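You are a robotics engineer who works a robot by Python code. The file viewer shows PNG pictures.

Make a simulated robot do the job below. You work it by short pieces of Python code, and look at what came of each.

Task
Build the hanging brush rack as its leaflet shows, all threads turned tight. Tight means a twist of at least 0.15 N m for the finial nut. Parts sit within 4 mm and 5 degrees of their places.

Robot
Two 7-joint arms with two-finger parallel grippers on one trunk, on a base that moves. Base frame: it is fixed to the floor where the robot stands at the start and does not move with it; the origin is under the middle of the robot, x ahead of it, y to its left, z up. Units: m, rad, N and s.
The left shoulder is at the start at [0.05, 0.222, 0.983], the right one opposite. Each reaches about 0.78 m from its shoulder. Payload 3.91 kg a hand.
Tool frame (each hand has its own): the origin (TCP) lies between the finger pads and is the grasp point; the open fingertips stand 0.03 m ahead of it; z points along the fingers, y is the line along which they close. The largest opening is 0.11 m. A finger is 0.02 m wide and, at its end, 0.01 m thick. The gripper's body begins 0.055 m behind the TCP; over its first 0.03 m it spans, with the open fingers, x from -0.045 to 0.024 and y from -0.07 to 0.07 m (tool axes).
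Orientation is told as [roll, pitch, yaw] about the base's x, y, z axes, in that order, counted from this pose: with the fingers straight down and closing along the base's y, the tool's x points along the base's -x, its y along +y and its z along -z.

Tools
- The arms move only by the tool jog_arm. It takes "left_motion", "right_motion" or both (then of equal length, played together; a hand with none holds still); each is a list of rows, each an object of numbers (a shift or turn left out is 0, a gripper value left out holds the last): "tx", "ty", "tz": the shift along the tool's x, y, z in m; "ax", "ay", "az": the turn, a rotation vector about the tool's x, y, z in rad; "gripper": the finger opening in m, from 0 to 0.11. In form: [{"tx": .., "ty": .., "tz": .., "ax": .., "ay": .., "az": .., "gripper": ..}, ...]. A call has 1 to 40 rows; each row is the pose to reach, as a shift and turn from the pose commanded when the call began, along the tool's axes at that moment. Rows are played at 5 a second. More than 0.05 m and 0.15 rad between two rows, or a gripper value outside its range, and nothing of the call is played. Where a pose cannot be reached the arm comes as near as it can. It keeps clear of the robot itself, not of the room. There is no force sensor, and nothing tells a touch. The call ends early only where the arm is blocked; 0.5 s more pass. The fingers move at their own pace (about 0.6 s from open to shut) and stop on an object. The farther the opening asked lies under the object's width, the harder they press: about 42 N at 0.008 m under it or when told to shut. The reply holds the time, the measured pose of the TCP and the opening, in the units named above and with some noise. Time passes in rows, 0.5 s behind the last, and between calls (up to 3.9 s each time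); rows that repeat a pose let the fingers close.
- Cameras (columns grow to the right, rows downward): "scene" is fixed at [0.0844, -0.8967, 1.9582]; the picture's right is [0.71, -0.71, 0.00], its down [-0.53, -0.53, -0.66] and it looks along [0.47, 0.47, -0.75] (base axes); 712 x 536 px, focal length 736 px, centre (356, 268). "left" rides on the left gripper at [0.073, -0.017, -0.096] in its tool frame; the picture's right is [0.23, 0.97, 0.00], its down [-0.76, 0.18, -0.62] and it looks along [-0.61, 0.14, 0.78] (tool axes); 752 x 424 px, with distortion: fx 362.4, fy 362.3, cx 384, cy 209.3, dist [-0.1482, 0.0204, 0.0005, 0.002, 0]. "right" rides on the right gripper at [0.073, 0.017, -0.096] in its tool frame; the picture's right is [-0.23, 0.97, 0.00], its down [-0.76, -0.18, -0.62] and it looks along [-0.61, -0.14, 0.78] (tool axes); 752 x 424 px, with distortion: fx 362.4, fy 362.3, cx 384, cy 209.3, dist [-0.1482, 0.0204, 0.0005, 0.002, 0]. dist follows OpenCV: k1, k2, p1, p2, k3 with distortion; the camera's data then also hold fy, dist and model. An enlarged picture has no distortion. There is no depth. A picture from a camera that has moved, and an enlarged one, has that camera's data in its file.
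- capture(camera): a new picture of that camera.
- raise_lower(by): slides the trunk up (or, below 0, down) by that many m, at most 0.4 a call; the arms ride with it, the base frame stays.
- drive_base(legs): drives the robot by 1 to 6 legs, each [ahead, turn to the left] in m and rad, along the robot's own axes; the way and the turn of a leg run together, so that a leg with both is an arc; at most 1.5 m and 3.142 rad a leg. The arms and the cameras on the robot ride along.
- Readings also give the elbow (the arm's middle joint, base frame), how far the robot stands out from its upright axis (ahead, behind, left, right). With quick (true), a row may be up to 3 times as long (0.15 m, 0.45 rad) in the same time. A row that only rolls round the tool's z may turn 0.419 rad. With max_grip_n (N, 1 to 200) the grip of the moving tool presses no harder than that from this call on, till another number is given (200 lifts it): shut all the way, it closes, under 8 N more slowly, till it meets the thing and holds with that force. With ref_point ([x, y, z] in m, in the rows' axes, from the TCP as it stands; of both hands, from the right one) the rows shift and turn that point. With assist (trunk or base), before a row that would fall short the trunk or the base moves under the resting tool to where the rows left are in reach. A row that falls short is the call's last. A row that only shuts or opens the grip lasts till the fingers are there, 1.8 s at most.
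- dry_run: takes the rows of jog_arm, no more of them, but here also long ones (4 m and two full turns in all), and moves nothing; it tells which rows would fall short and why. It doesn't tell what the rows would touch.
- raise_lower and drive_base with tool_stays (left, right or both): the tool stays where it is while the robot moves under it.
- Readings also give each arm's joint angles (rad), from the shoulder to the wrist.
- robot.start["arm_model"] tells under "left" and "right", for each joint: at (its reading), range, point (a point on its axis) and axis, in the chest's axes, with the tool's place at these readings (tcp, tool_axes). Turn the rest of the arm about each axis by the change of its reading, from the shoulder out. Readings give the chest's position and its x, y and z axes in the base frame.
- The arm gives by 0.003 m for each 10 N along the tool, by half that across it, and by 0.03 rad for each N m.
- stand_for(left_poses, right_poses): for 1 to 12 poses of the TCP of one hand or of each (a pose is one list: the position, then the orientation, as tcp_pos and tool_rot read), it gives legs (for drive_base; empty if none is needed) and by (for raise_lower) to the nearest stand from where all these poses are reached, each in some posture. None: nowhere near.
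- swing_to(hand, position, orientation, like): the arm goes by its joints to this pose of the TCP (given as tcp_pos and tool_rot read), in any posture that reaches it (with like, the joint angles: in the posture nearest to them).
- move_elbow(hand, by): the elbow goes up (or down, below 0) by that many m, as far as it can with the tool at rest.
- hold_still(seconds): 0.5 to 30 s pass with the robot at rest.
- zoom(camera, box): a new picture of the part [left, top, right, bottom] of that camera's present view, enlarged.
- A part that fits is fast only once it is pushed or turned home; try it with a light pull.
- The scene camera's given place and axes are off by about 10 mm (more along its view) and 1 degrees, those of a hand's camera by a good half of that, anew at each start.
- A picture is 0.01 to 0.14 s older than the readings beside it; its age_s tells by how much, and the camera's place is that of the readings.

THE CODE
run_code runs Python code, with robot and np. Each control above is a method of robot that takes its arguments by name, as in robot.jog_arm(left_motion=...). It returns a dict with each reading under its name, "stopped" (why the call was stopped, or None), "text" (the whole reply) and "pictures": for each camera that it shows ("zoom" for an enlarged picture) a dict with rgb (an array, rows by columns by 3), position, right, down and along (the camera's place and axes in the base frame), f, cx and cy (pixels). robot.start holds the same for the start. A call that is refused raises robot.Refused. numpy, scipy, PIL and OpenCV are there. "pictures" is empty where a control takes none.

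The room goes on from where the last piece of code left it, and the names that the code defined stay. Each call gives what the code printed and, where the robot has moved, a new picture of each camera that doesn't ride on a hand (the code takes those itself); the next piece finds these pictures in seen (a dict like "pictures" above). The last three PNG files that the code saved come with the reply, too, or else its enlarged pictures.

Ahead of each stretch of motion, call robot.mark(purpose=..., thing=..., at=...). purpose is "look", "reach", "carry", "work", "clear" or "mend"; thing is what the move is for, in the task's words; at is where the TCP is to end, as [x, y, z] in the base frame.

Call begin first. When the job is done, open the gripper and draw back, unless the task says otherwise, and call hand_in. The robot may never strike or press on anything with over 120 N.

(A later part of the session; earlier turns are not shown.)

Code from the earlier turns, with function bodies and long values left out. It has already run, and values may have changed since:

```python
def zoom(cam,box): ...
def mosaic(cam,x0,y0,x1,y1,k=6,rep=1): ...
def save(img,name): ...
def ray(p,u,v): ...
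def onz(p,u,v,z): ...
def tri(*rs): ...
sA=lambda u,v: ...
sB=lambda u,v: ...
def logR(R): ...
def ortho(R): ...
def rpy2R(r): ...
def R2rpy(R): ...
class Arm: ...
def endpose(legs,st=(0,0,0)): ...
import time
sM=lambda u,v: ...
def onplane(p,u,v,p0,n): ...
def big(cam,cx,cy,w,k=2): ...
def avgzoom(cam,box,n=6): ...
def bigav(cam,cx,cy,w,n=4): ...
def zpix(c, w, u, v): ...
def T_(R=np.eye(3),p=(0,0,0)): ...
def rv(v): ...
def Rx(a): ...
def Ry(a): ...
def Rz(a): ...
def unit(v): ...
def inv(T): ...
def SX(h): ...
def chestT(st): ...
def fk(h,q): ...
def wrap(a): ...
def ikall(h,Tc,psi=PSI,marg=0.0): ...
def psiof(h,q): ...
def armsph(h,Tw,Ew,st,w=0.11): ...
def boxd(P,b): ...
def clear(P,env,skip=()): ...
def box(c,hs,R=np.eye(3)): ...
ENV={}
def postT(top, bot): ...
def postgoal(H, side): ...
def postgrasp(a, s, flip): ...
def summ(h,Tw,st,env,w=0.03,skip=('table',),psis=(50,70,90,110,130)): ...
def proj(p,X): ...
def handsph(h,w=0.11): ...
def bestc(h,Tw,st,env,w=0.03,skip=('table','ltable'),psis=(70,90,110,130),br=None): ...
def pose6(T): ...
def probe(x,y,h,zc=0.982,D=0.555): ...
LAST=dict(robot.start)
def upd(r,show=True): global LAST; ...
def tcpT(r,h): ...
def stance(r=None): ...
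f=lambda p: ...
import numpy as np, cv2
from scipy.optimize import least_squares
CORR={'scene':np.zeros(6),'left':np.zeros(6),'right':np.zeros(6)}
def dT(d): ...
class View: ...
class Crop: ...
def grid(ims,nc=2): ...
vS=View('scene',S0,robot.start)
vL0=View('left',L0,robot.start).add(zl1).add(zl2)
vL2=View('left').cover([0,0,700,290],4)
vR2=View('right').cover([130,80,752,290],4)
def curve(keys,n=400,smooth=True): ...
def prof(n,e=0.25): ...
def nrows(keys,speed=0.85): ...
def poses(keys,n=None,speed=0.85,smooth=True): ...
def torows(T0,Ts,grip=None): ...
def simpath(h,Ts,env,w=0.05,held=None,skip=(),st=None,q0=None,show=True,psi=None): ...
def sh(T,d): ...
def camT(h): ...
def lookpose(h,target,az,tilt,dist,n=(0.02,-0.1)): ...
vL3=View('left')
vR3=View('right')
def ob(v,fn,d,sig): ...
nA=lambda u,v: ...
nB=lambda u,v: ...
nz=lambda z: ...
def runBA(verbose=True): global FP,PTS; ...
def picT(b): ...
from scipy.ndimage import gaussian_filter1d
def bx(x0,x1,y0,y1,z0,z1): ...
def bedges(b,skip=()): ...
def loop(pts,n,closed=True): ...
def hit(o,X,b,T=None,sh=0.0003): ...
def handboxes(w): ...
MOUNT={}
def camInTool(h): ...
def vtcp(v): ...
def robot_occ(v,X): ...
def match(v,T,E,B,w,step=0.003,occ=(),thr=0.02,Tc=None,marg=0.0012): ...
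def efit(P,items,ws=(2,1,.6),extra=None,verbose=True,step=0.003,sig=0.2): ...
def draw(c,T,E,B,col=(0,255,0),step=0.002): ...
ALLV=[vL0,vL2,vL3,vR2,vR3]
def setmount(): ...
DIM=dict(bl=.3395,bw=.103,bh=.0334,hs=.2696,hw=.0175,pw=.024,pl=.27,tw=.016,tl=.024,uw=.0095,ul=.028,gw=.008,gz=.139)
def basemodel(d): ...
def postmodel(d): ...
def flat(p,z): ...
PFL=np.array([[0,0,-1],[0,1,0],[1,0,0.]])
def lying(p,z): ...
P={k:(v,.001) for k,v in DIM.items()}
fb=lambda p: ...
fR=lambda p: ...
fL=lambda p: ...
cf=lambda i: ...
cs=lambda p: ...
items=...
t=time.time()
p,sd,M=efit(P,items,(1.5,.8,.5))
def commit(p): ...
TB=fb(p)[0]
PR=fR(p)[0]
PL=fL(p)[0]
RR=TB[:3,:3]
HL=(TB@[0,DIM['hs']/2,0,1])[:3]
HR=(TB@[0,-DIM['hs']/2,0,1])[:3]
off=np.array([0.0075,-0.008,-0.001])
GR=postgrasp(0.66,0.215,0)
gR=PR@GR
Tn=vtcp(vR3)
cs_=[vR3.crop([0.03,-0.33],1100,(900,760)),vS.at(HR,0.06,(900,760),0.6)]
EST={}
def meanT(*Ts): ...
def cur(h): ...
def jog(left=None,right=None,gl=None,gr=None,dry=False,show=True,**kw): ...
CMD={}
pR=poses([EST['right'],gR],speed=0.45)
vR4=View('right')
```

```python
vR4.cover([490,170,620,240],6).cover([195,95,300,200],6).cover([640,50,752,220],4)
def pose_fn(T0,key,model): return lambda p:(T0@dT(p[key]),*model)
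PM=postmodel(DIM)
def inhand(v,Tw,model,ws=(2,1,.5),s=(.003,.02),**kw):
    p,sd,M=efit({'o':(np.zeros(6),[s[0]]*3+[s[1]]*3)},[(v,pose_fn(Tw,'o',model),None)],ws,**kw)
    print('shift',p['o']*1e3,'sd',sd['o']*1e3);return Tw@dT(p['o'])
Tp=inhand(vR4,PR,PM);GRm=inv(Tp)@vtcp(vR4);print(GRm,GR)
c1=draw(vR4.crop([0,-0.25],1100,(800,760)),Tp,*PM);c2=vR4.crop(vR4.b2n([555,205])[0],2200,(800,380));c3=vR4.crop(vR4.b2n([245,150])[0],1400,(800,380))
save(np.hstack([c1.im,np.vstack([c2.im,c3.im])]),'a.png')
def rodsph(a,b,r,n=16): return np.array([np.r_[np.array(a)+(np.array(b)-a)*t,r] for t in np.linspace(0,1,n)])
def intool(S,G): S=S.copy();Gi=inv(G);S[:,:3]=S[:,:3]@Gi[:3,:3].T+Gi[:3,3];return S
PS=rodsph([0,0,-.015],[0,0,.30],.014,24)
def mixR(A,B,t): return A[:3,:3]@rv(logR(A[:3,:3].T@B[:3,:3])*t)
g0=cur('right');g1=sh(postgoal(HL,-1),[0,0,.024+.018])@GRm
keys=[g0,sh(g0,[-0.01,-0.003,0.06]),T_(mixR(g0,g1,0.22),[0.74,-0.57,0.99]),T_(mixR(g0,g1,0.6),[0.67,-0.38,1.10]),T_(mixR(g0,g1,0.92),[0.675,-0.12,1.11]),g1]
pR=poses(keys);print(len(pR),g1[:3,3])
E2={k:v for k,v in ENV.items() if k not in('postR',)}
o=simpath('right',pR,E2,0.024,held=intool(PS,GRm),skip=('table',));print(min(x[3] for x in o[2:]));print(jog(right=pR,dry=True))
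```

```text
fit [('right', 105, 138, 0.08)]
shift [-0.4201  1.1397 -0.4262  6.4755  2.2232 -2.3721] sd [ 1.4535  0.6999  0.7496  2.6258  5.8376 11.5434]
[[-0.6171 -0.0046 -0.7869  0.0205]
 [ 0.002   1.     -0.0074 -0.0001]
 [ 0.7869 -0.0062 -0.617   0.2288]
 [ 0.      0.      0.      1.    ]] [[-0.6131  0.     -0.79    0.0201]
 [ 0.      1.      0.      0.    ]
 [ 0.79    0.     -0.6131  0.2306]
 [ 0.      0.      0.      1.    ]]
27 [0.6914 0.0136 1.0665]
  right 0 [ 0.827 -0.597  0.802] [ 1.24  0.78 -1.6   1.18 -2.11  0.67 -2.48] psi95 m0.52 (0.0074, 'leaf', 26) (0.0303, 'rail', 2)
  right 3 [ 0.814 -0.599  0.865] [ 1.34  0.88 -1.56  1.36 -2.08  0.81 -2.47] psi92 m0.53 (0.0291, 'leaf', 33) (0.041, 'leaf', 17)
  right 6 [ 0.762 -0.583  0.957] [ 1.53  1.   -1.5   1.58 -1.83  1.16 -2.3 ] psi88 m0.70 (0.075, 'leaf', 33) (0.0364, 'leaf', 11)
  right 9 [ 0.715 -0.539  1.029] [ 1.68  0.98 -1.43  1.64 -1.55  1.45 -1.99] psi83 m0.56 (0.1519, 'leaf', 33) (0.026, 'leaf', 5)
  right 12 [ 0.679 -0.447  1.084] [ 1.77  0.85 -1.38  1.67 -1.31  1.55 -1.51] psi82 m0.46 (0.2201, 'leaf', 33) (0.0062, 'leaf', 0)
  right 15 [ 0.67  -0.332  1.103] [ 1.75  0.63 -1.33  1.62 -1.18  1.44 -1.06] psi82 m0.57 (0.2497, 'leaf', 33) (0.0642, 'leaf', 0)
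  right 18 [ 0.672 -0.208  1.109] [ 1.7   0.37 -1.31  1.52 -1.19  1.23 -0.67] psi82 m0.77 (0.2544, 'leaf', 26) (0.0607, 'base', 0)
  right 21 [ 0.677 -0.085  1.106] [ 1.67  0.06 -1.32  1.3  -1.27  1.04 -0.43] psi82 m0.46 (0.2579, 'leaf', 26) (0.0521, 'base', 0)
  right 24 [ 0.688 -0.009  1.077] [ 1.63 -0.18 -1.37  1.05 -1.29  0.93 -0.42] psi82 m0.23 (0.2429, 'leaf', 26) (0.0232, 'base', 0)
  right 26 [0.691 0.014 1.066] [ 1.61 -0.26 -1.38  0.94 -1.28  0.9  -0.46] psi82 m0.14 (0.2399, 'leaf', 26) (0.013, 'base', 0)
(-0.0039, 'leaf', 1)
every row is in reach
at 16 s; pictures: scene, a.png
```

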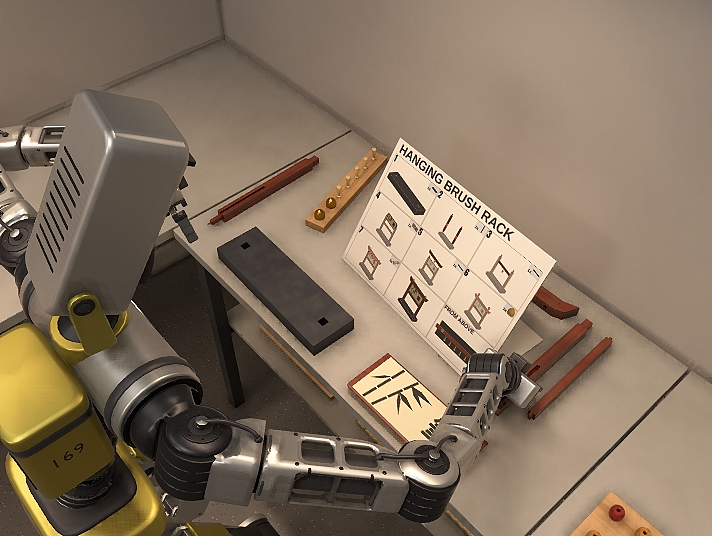

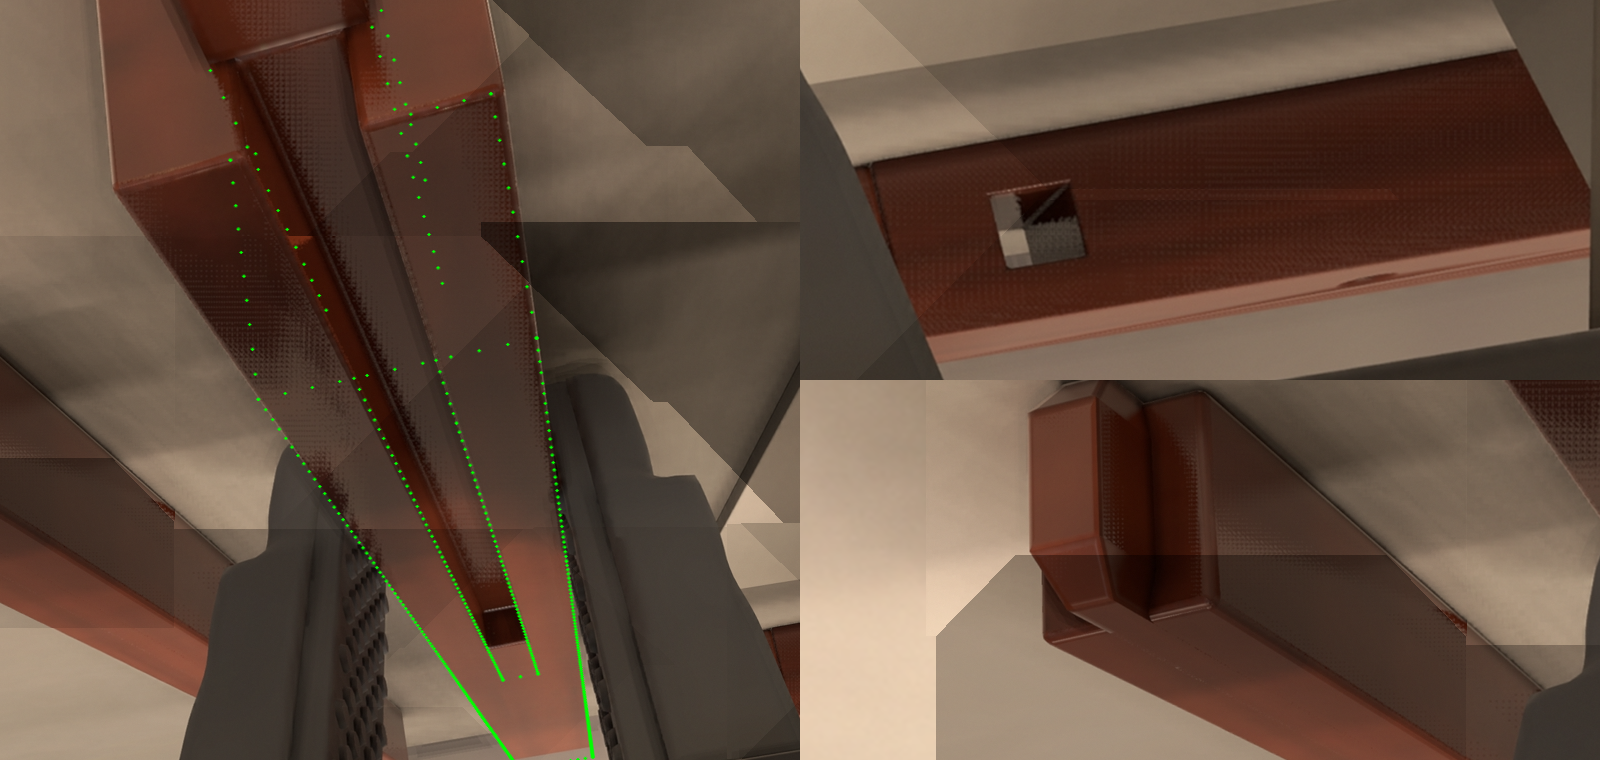

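```python
vS4=View('scene').cover([490,300,620,425],6)
c1=draw(vS4.crop(vS4.b2n([560,360])[0],736*6,(900,760)),PR,*PM)
vR4.add(zoom('right',[170,85,295,155.5])).add(zoom('right',[170,120,295,190.5]))
z=zoom('right',[120,80,340,204]);c2=cv2.resize(z['rgb'],None,fx=760/424,fy=760/424,interpolation=cv2.INTER_CUBIC)[:,300:1100];zrail=z
save(np.hstack([c1.im,c2]),'a.png')
```

```text
Traceback (most recent call last):
  File "code30", line 6, in <module>
    save(np.hstack([c1.im,c2]),'a.png')
         ~~~~~~~~~^^^^^^^^^^^^
ValueError: all the input array dimensions except for the concatenation axis must match exactly, but along dimension 0, the array at index 0 has size 760 and the array at index 1 has size 755
at 16 s; pictures: 258_zoom.png, 259_zoom.png, 260_zoom.png
```

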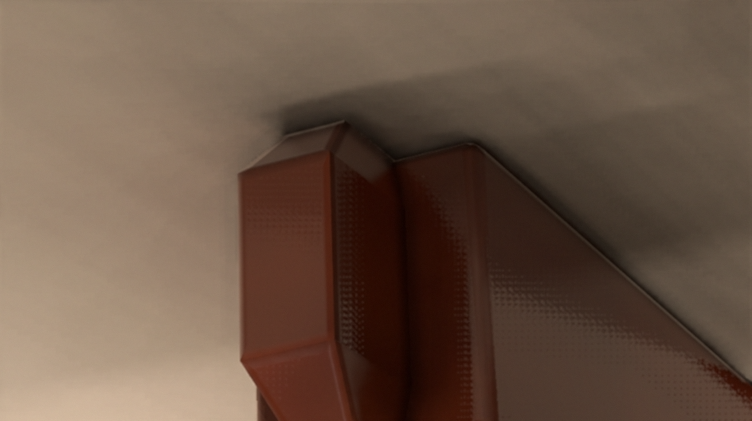

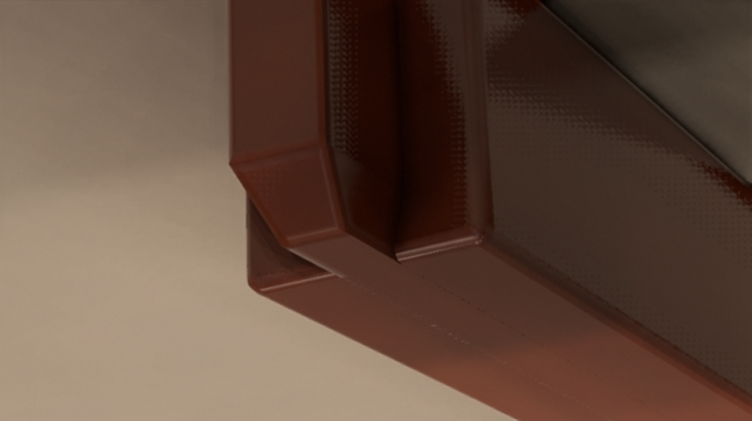

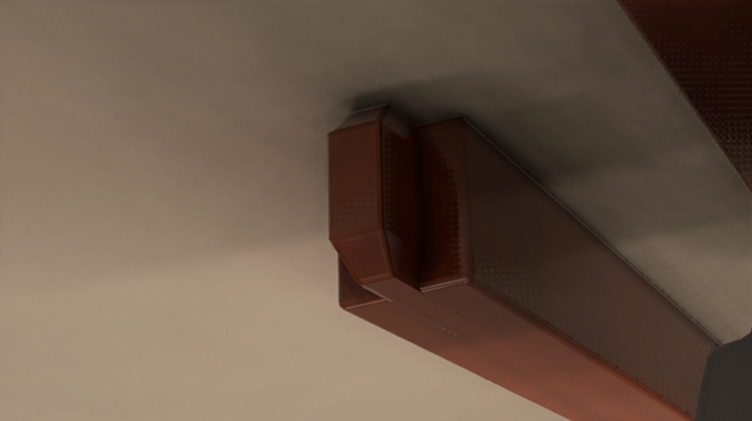

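```python
for dz in(0.02,0.025,0.03):
    Tp=inhand(vR4,PR@T_(p=[0,0,dz]),PM,(3,2,1,.5))
    print((inv(PR)@Tp)[:3,3],logR((inv(PR)@Tp)[:3,:3]))
c1=draw(draw(vS4.crop(vS4.b2n([560,360])[0],736*6,(900,760)),PR,*PM),Tp,*PM,col=(0,255,255))
c2=draw(vR4.crop([0,-0.25],1100,(800,760)),Tp,*PM)
save(np.hstack([c1.im,c2.im]),'a.png')
```

```text
fit [('right', 106, 118, 0.09)]
shift [-0.5038  0.8221  0.9813  5.8503  0.4815 -2.2515] sd [ 1.3148  0.628   0.814   2.3989  5.6375 15.3802]
[-0.0005  0.0008  0.021 ] [ 0.0059  0.0005 -0.0023]
fit [('right', 115, 115, 0.09)]
shift [-0.4107  0.8199  2.0428  6.0982  0.088   1.6158] sd [ 0.6087  0.3256  0.6225  1.4043  3.4093 13.5988]
[-0.0004  0.0008  0.027 ] [0.0061 0.0001 0.0016]
fit [('right', 114, 114, 0.09)]
shift [-0.5472  0.7682 -2.6919  5.6626  1.3111 -0.037 ] sd [ 0.6124  0.3316  0.5998  1.4272  3.3751 13.4653]
[-0.0005  0.0008  0.0273] [ 0.0057  0.0013 -0.    ]
at 16 s; pictures: a.png
```

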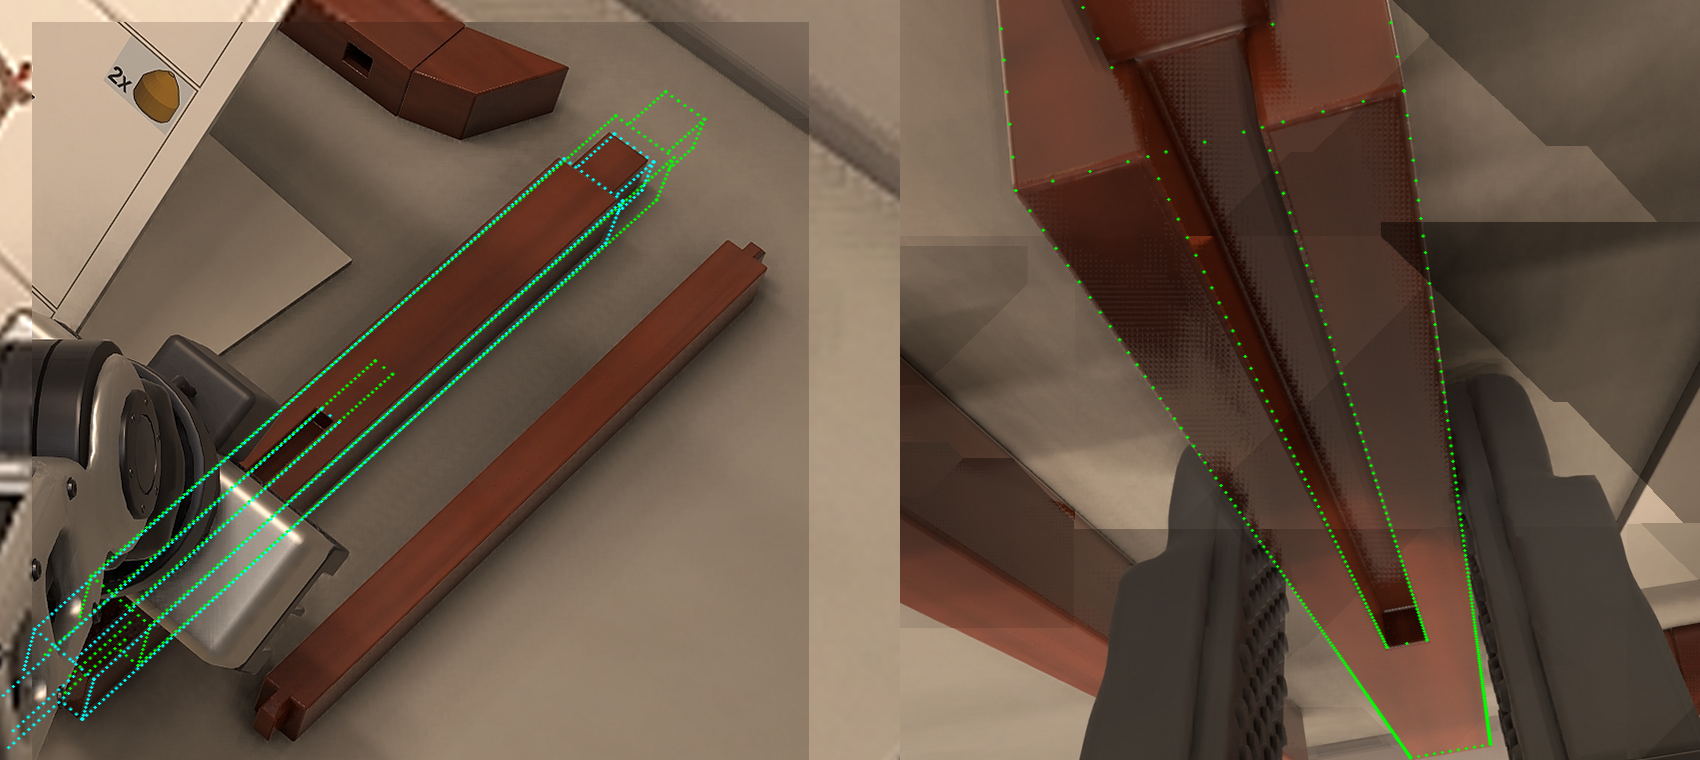

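```python
GRm=inv(Tp)@vtcp(vR4);print(GRm)
g0=cur('right');g1=sh(postgoal(HL,-1),[0,0,.024+.018])@GRm
keys=[g0,sh(g0,[-0.01,-0.004,0.06]),T_(mixR(g0,g1,0.25),[0.71,-0.595,0.97]),T_(mixR(g0,g1,0.66),[0.645,-0.43,1.07]),T_(mixR(g0,g1,0.93),[0.672,-0.14,1.08]),g1]
pR=poses(keys);print(len(pR),g1[:3,3])
o=simpath('right',pR+[sh(g1,[0,0,-.045])],E2,0.024,held=intool(PS,GRm),skip=('table',));print([x[3][0] for x in o]);print(jog(right=pR+[sh(g1,[0,0,-.045])],dry=True))
```

```text
[[-0.6163 -0.0022 -0.7875  0.0208]
 [ 0.0028  1.     -0.005  -0.0002]
 [ 0.7875 -0.0053 -0.6163  0.2011]
 [ 0.      0.      0.      1.    ]]
29 [0.6914 0.0132 1.0387]
  right 0 [ 0.827 -0.597  0.802] [ 1.24  0.77 -1.6   1.18 -2.11  0.67 -2.48] psi95 m0.52 (0.0072, 'leaf', 26) (0.0164, 'panel', 23)
  right 4 [ 0.796 -0.6    0.89 ] [ 1.4   0.94 -1.57  1.46 -2.02  0.89 -2.43] psi92 m0.57 (0.0345, 'leaf', 33) (0.0426, 'leaf', 13)
  right 8 [ 0.707 -0.594  0.975] [ 1.57  1.13 -1.48  1.68 -1.64  1.29 -2.18] psi86 m0.72 (0.1329, 'leaf', 33) (0.0711, 'leaf', 6)
  right 12 [ 0.659 -0.52   1.044] [ 1.69  1.08 -1.4   1.73 -1.3   1.51 -1.68] psi82 m0.50 (0.2085, 'leaf', 33) (0.0442, 'leaf', 0)
  right 16 [ 0.647 -0.373  1.074] [ 1.71  0.84 -1.39  1.77 -1.1   1.34 -1.05] psi83 m0.67 (0.246, 'leaf', 26) (0.0768, 'panel', 0)
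  right 20 [ 0.665 -0.206  1.079] [ 1.73  0.44 -1.47  1.62 -1.11  1.02 -0.62] psi89 m0.84 (0.2443, 'leaf', 26) (0.0549, 'base', 0)
  right 24 [ 0.682 -0.053  1.064] [ 1.7  -0.   -1.53  1.25 -1.14  0.82 -0.45] psi92 m0.40 (0.2353, 'leaf', 26) (0.0375, 'base', 0)
  right 28 [0.691 0.013 1.039] [ 1.65 -0.24 -1.56  0.97 -1.11  0.77 -0.5 ] psi92 m0.16 (0.221, 'base', 33) (0.013, 'base', 0)
  right 29 [0.691 0.013 0.994] [ 1.56 -0.23 -1.59  0.98 -1.15  0.72 -0.53] psi91 m0.17 (0.176, 'base', 33) (-0.0294, 'base', 0)
[0.0164, 0.0182, 0.029, 0.0424, 0.0426, 0.0467, 0.0539, 0.0629, 0.0711, 0.0728, 0.0676, 0.0567, 0.0442, 0.0472, 0.067, 0.0841, 0.0768, 0.0734, 0.0681, 0.0558, 0.0549, 0.0543, 0.053, 0.0464, 0.0375, 0.0288, 0.0215, 0.0162, 0.013, -0.0294]
every row is in reach
at 16 s; pictures: scene
```

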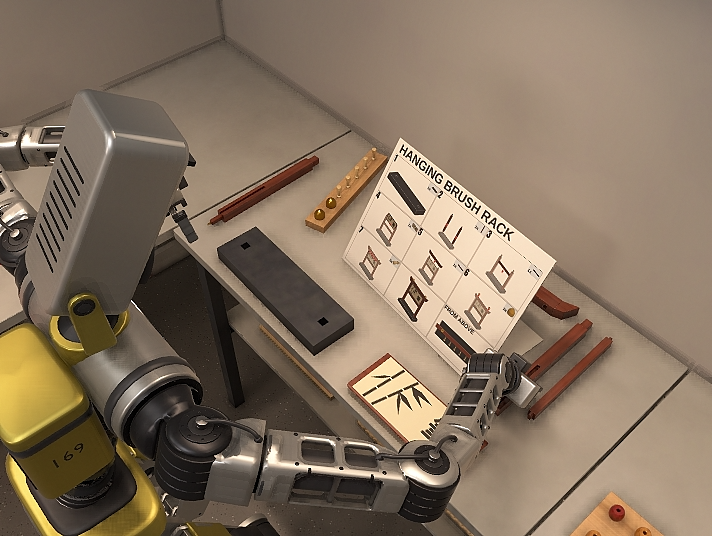

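```python
robot.mark(purpose="carry",thing="post",at=sh(g1,[0,0,-.042])[:3,3].round(3).tolist())
r=jog(right=pR[:5])
v=View('right').cover([270,0,480,260],4)
Tp=inhand(v,vtcp(v)@inv(GRm),PM,(3,2,1,.5));print(inv(Tp)@vtcp(v))
save(draw(v.crop([0,-0.25],1100,(800,760)),Tp,*PM).im,'a.png')
```

```text
t 17.3 stopped None base [0.2174, -0.2313, -0.075] chest [0.2165, -0.2309, 1.1205] out [0.631, 0.293, 0.582, 0.513]
  left [0.5821, 0.0884, 0.9358] [0.002, -0.198, -0.247] w 0.11 q [1.817, 1.571, -1.812, 2.264, -1.669, 1.403, -2.616] psi 90
  right [0.7952, -0.598, 0.8887] [0.042, -0.622, -0.13] w 0.0233 q [1.381, 0.944, -1.545, 1.466, -2.039, 0.906, -2.423] psi 91
   err right [-0.8  1.8 -1.1] [-1.  2. -7.]
fit [('right', 116, 116, 0.09)]
shift [ 0.1082  0.0104 -0.3285  0.6789 -0.3177  4.3889] sd [ 0.6392  0.3188  0.6335  1.3088  3.3524 14.1258]
[[-0.6161  0.0022 -0.7877  0.0208]
 [ 0.0061  1.     -0.002  -0.0001]
 [ 0.7877 -0.006  -0.6161  0.2014]
 [ 0.      0.      0.      1.    ]]
at 17 s; pictures: scene, a.png
```

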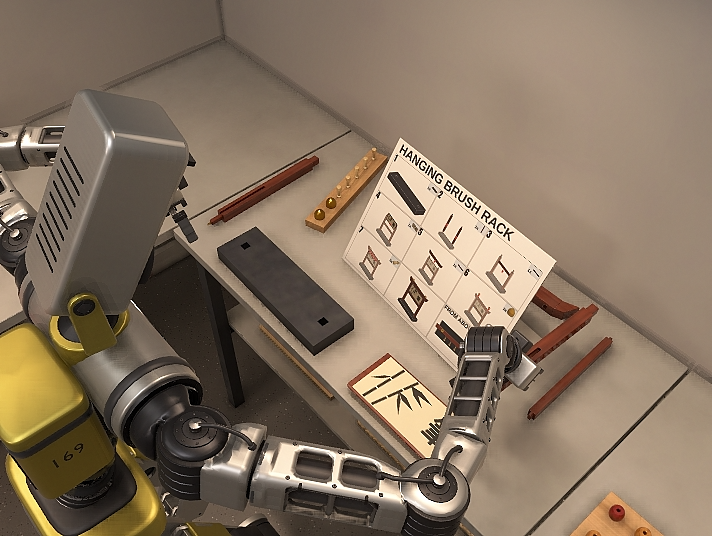

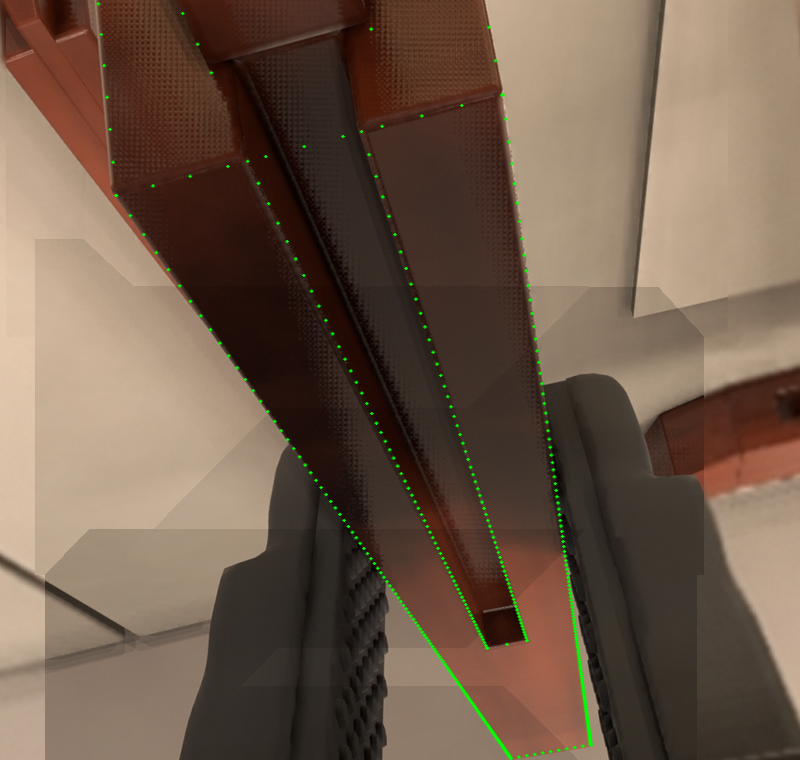

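```python
EST['right']=CMD['right']
r=jog(right=pR[5:])
vL5=View('left').around([HL,HL+[0,0,.06]],6,25).cover([270,0,400,260],4).cover([0,70,420,215],3)
vS5=View('scene').around([HL,HL+[0,0,.30]],6,12).cover([210,220,360,360],5)
vR5=View('right').cover([270,0,480,260],4)
save(np.vstack([vL5.base['rgb'],vR5.base['rgb']]),'a.png')
Tp=vtcp(vR5)@inv(GRm)
save(grid([draw(draw(v.at(HL+[0,0,.015],0.1,(800,800),0.7),Tp,*PM),TB,*basemodel(DIM),col=(0,255,255)) for v in(vL5,vS5)]),'b.png')
```

```text
t 22.7 stopped None base [0.2174, -0.2313, -0.075] chest [0.2157, -0.2312, 1.1222] out [0.513, 0.293, 0.582, 0.293]
  left [0.5819, 0.0885, 0.9359] [0.002, -0.2, -0.247] w 0.11 q [1.813, 1.571, -1.815, 2.264, -1.674, 1.398, -2.616] psi 90
  right [0.692, 0.0124, 1.0401] [0.0, 0.906, -1.663] w 0.0233 q [1.583, -0.239, -1.449, 0.974, -1.265, 0.833, -0.466] psi 84
   err right [ 0.6 -0.8  1.4] [-1. -5. -2.]
at 23 s; pictures: scene, a.png, b.png
```

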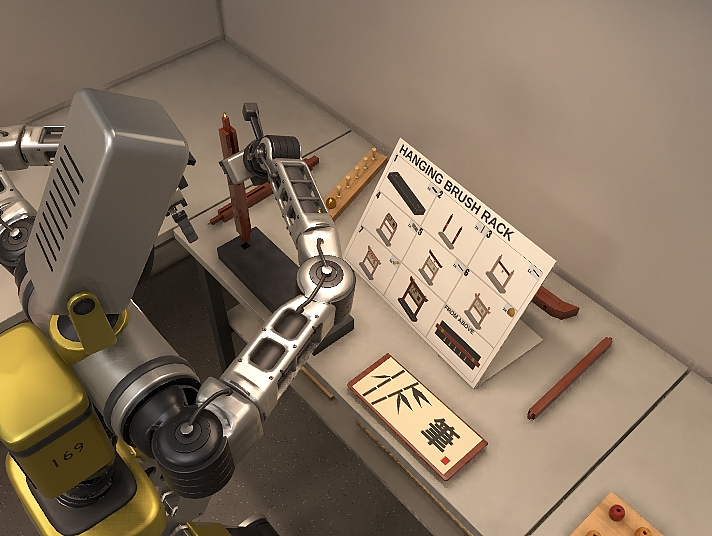

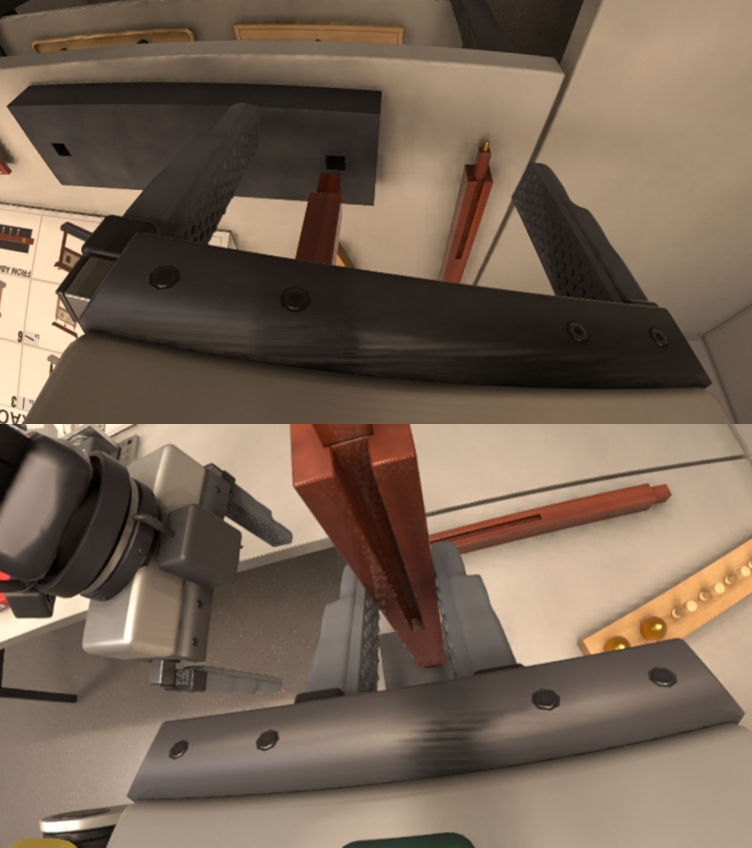

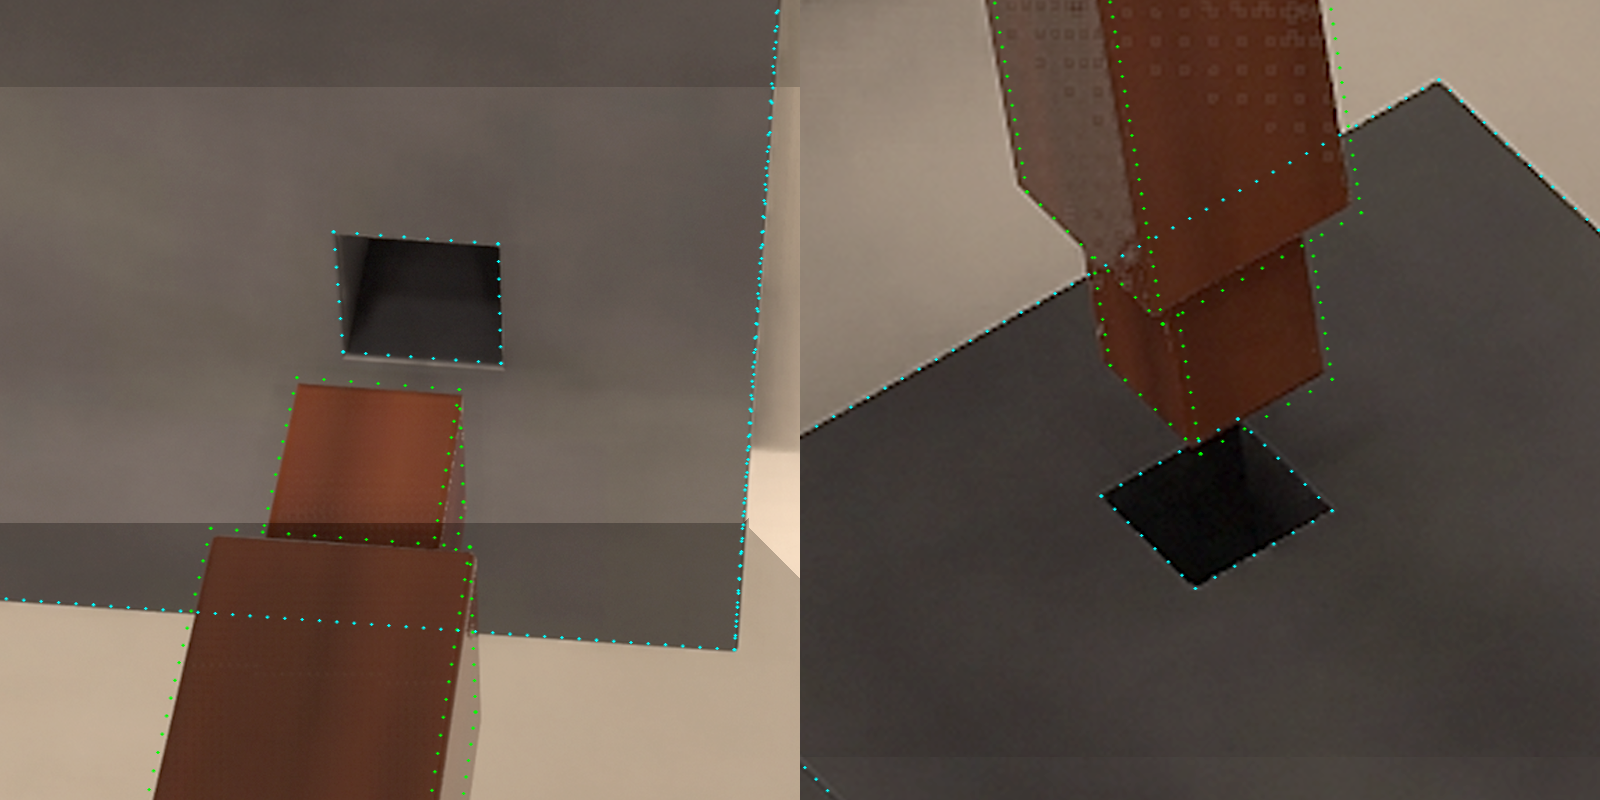

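```python
BM=basemodel(DIM)
def occof(T,model): return [(T,b) for b in model[1]]
def measure(views,objs,static,ws=(2,1,.5),freebase=False,verbose=True,s=(.003,.02)):
    "objs: name->(T,model) moving; static: list of (T,model)"
    P={k:(np.zeros(6),[s[0]]*3+[s[1]]*3) for k in objs};items=[]
    al=[(k,T,m) for k,(T,m) in objs.items()]+[(None,T,m) for T,m in static]
    fns=[(pose_fn(T,k,m) if k else (lambda p,T=T,m=m:(T,*m))) for k,T,m in al]
    for i,v in enumerate(views):
        if v.cam!='scene':P['v%d'%i]=(np.zeros(6),[.0007]*3+[.0013]*3);cfn=(lambda p,i=i,v=v:v.T(None,p['v%d'%i]))
        else:cfn=None
        for j,f in enumerate(fns):items.append((v,f,cfn,sum([occof(T,m) for jj,(k,T,m) in enumerate(al) if jj!=j],[])))
    p,sd,M=efit(P,items,ws,verbose=verbose)
    for i,v in enumerate(views):
        if v.cam!='scene':
            v.d=p['v%d'%i]
            if verbose:print(' view',v.cam,(v.d*1e3).round(2))
    if verbose:
        for k in objs:print(' ',k,'shift',(p[k]*1e3).round(2),'sd',(sd[k]*1e3).round(2))
    return {k:objs[k][0]@dT(p[k]) for k in objs}
def rel(T,Tg,pt=(0,0,0)):
    d=(T@np.r_[pt,1]-Tg@np.r_[pt,1])[:3];print('  offset in rack axes mm',(d@RR*1e3).round(2),'rot mrad',(logR(T[:3,:3]@Tg[:3,:3].T)@RR*1e3).round(1))
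Tp=measure([vL5,vS5],{'post':(Tp,PM)},[(TB,BM),(PL,PM)])['post']
goal=postgoal(HL,-1);rel(Tp,goal,(0,0,-.024))
def moveobj(h,Tobj,Tgoals,Ttcp=None,**kw):
    "carry the held thing from its measured pose through the given poses"
    T0=Ttcp if Ttcp is not None else tcpT(LAST,h);EST[h]=T0;G=inv(Tobj)@T0
    return jog(**{h:[T@G for T in Tgoals]},**kw)
g=sh(goal,[0,0,.0243+.003])
r=moveobj('right',Tp,poses([Tp,g],3))
vL6=View('left').around([HL,HL+[0,0,.06]],6,25).cover([0,70,420,215],3)
vS6=View('scene').around([HL,HL+[0,0,.30]],6,12)
Tp=measure([vL6,vS6],{'post':(g,PM)},[(TB,BM),(PL,PM)],(1.5,.8,.5))['post'];rel(Tp,goal,(0,0,-.024))
save(grid([draw(draw(v.at(HL+[0,0,.01],0.07,(800,800),0.7),Tp,*PM),TB,*BM,col=(0,255,255)) for v in(vL6,vS6)]),'b.png')
```

```text
fit [('left', 53, 53, 0.08), ('left', 191, 191, 0.05), ('left', 0, 0, None), ('scene', 157, 159, 0.08), ('scene', 107, 109, 0.04), ('scene', 87, 88, 0.08)]
 view left [-0.19 -0.06  0.02  0.57 -0.26  0.9 ]
  post shift [-0.29 -0.77  1.15  2.41 -3.74 -4.86] sd [0.12 0.11 0.2  0.64 1.1  6.16]
  offset in rack axes mm [ 1.3  -1.24 44.33] rot mrad [-3.  -5.3 -6.3]
t 23.6 stopped None base [0.2174, -0.2313, -0.075] chest [0.2158, -0.2312, 1.1222] out [0.514, 0.293, 0.582, 0.293]
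  left [0.582, 0.0885, 0.9358] [0.002, -0.198, -0.247] w 0.11 q [1.813, 1.571, -1.815, 2.264, -1.674, 1.398, -2.616] psi 90
  right [0.6924, 0.0134, 1.0228] [-0.011, 0.91, -1.666] w 0.0233 q [1.545, -0.241, -1.456, 0.965, -1.267, 0.817, -0.497] psi 83
   err right [ 0.3  0.4 -0.2] [ 1.  1. -1.]
fit [('left', 59, 59, 0.07), ('left', 182, 182, 0.04), ('left', 0, 0, None), ('scene', 171, 174, 0.1), ('scene', 49, 49, 0.02), ('scene', 78, 80, 0.08)]
 view left [-0.25  0.    0.04  0.6  -0.34  0.91]
  post shift [-0.42 -0.8   0.24 -2.98  1.98  1.01] sd [0.11 0.1  0.2  0.63 1.08 5.87]
  offset in rack axes mm [-0.87  0.47 27.54] rot mrad [2. 3. 1.]
at 24 s; pictures: scene, b.png
```

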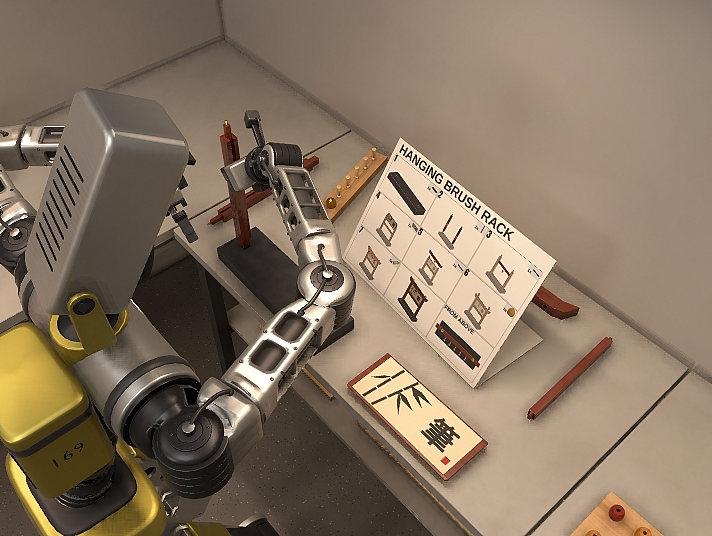

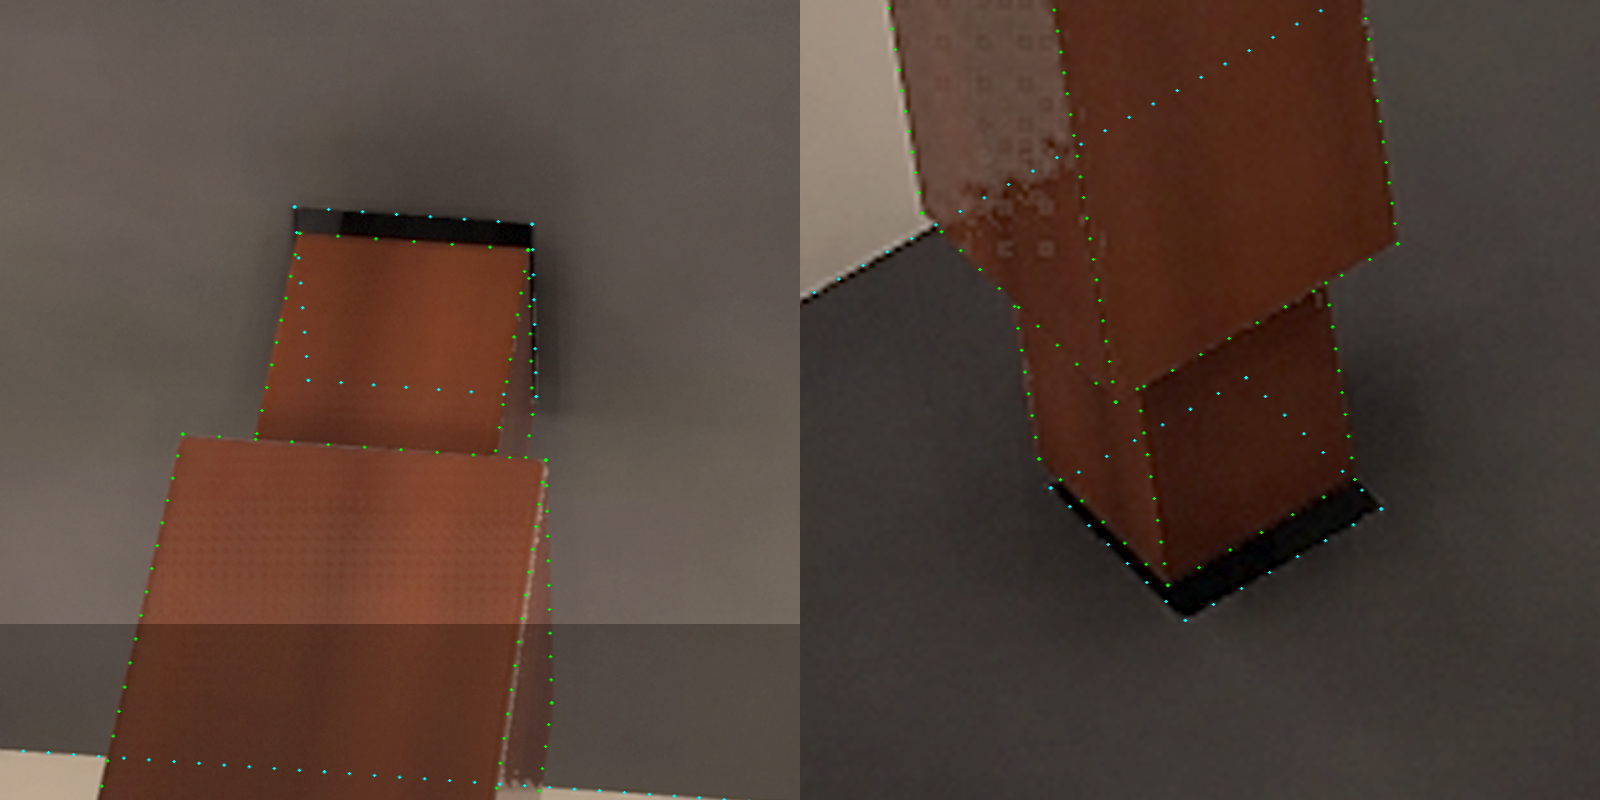

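```python
def shifts(h,ds,grip=None,**kw):
    "pure shifts in rack axes (mm) from the commanded pose"
    T0=tcpT(LAST,h);EST[h]=T0
    return jog(**{h:[sh(T0,RR@np.array(d)*1e-3) for d in ds],'gl' if h=='left' else 'gr':grip},**kw)
robot.mark(purpose="carry",thing="post",at=(goal@GRm)[:3,3].round(3).tolist())
r=shifts('right',[(.87,-.47,-1),(.87,-.47,-2.5),(.87,-.47,-4),(.87,-.47,-5.5)])
def lookpost(H,g,obs='left',cov=[0,70,420,215],static=None,ws=(1.5,.8,.5)):
    a=View(obs).around([H,H+[0,0,.06]],6,25).cover(cov,3);b=View('scene').around([H,H+[0,0,.30]],6,12)
    T=measure([a,b],{'post':(g,PM)},static or [(TB,BM)],ws)['post'];rel(T,goal,(0,0,-.024))
    save(grid([draw(draw(v.at(H+[0,0,.01],0.07,(800,700),0.7),T,*PM),TB,*BM,col=(0,255,255)) for v in(a,b)]),'b.png');return T
Tp=lookpost(HL,sh(goal,[0,0,.023]))
```

```text
t 24.6 stopped None base [0.2174, -0.2313, -0.075] chest [0.2157, -0.2312, 1.1222] out [0.515, 0.293, 0.582, 0.293]
  left [0.5819, 0.0885, 0.9359] [0.002, -0.198, -0.247] w 0.11 q [1.813, 1.571, -1.815, 2.264, -1.674, 1.398, -2.616] psi 90
  right [0.6942, 0.0129, 1.0155] [-0.012, 0.909, -1.666] w 0.0233 q [1.532, -0.241, -1.461, 0.962, -1.269, 0.812, -0.506] psi 83
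   err right [ 1.   0.  -1.8] [-1.  1.  1.]
fit [('left', 47, 47, 0.12), ('left', 182, 182, 0.06), ('scene', 163, 165, 0.1), ('scene', 47, 47, 0.03)]
 view left [-0.19 -0.03 -0.04  0.5  -0.23  0.87]
  post shift [-0.02  0.21 -1.14 -2.24  2.45  0.13] sd [0.12 0.11 0.27 0.77 1.34 6.08]
  offset in rack axes mm [ 0.15  0.07 21.86] rot mrad [2.4 2.2 0.1]
at 25 s; pictures: scene, b.png
```

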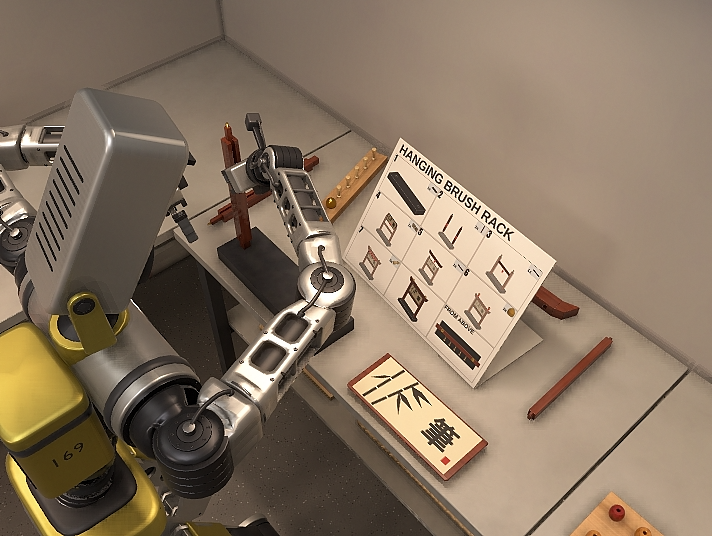

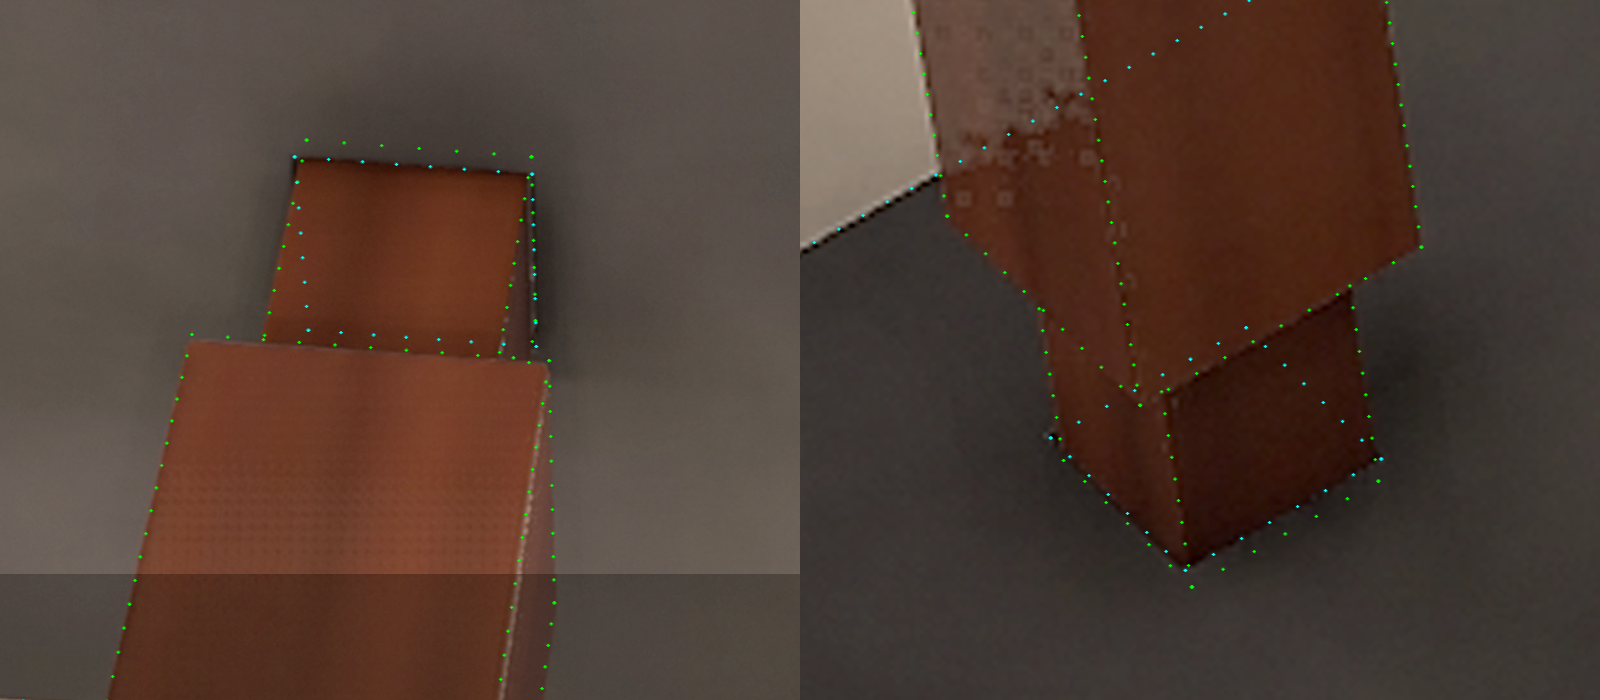

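```python
r=shifts('right',[(-.2,.2,-d) for d in(3,8,13,18,22,24.5,26)])
Tp=lookpost(HL,sh(goal,[0,0,.001]),ws=(3,1.5,.8,.5))
```

```text
t 26.3 stopped None base [0.2174, -0.2313, -0.075] chest [0.2148, -0.2314, 1.1218] out [0.514, 0.293, 0.582, 0.293]
  left [0.581, 0.0883, 0.9359] [0.004, -0.2, -0.247] w 0.11 q [1.813, 1.571, -1.815, 2.264, -1.674, 1.396, -2.615] psi 90
  right [0.693, 0.0125, 0.9954] [-0.01, 0.912, -1.665] w 0.0233 q [1.491, -0.241, -1.48, 0.958, -1.283, 0.784, -0.527] psi 82
   err right [-1.  -0.6  5.9] [ 3. -2. -1.]
fit [('left', 41, 41, 0.08), ('left', 171, 171, 0.03), ('scene', 148, 148, 0.09), ('scene', 37, 37, 0.02)]
 view left [-0.14  0.8   0.97 -0.62  0.91 -0.71]
  post shift [-0.11 -0.17 -0.39 -1.52  3.92 -1.56] sd [0.14 0.13 0.24 0.72 1.22 6.17]
  offset in rack axes mm [-0.21  0.21  0.61] rot mrad [ 3.9  1.5 -1.6]
at 26 s; pictures: scene, b.png
```

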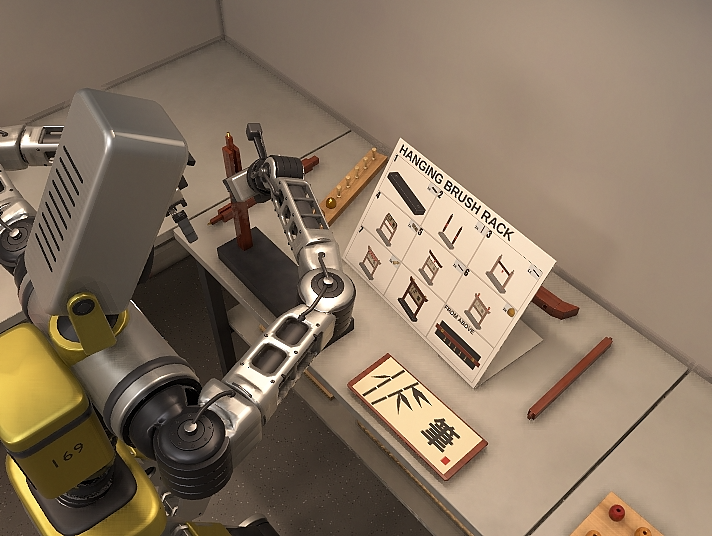

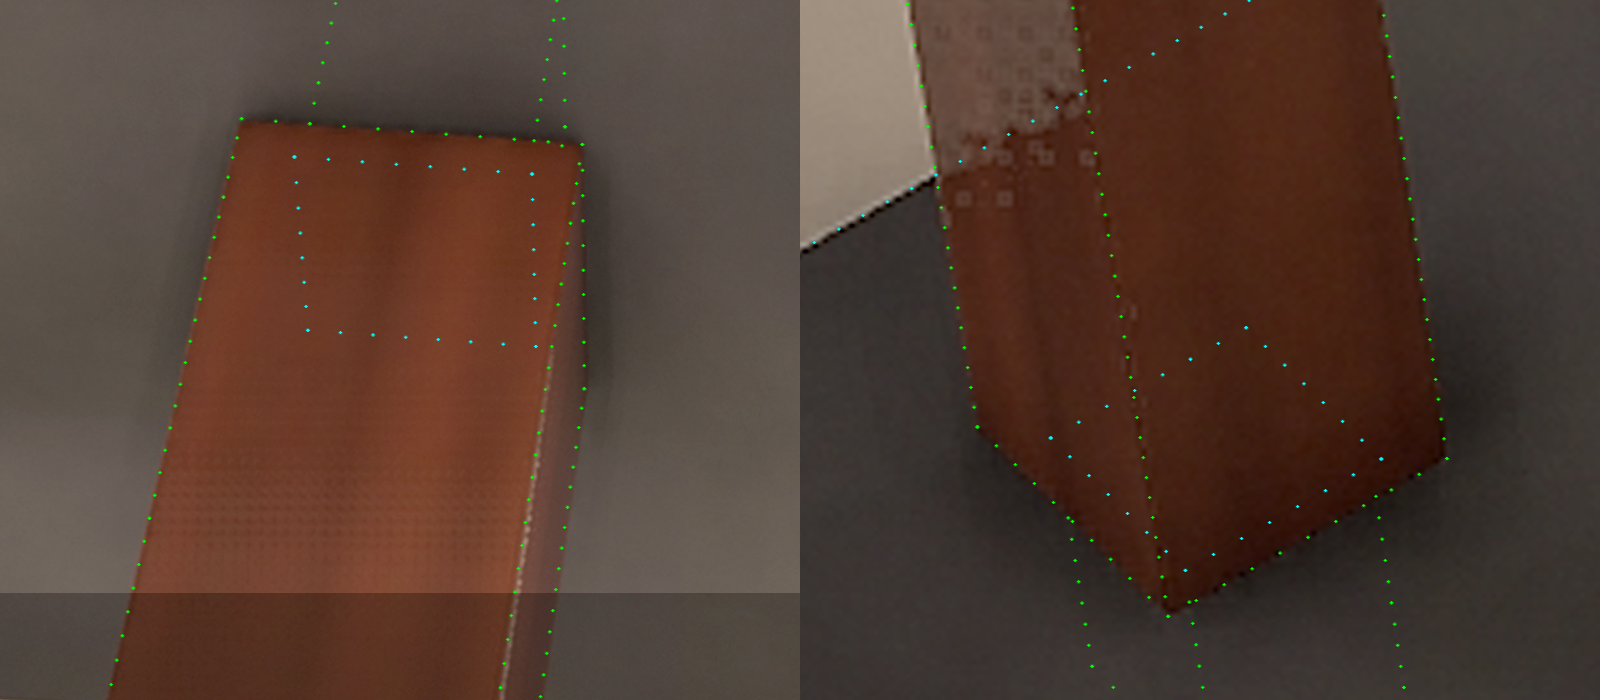

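```python
r=shifts('right',[(0,0,-1.5),(0,0,-3)])
Tp=lookpost(HL,Tp,ws=(1,.5))
```

```text
t 26.8 stopped None base [0.2174, -0.2313, -0.075] chest [0.2145, -0.2315, 1.1218] out [0.514, 0.293, 0.581, 0.293]
  left [0.5808, 0.0882, 0.936] [0.004, -0.2, -0.247] w 0.11 q [1.813, 1.571, -1.815, 2.264, -1.674, 1.396, -2.615] psi 90
  right [0.6927, 0.0123, 0.9953] [-0.007, 0.914, -1.663] w 0.0233 q [1.489, -0.239, -1.48, 0.963, -1.285, 0.778, -0.525] psi 82
   err right [-0.3 -0.2  2.9] [ 2. -2. -0.]
fit [('left', 39, 41, 0.12), ('left', 127, 171, 0.05), ('scene', 148, 148, 0.1), ('scene', 37, 37, 0.02)]
 view left [0.07 0.33 0.12 0.03 0.15 0.08]
  post shift [ 0.15 -0.1   0.19  1.05  1.53 -2.03] sd [0.14 0.13 0.26 0.78 1.33 6.18]
  offset in rack axes mm [-0.29  0.1   0.79] rot mrad [ 5.5  0.5 -3.6]
at 27 s; pictures: scene, b.png
```

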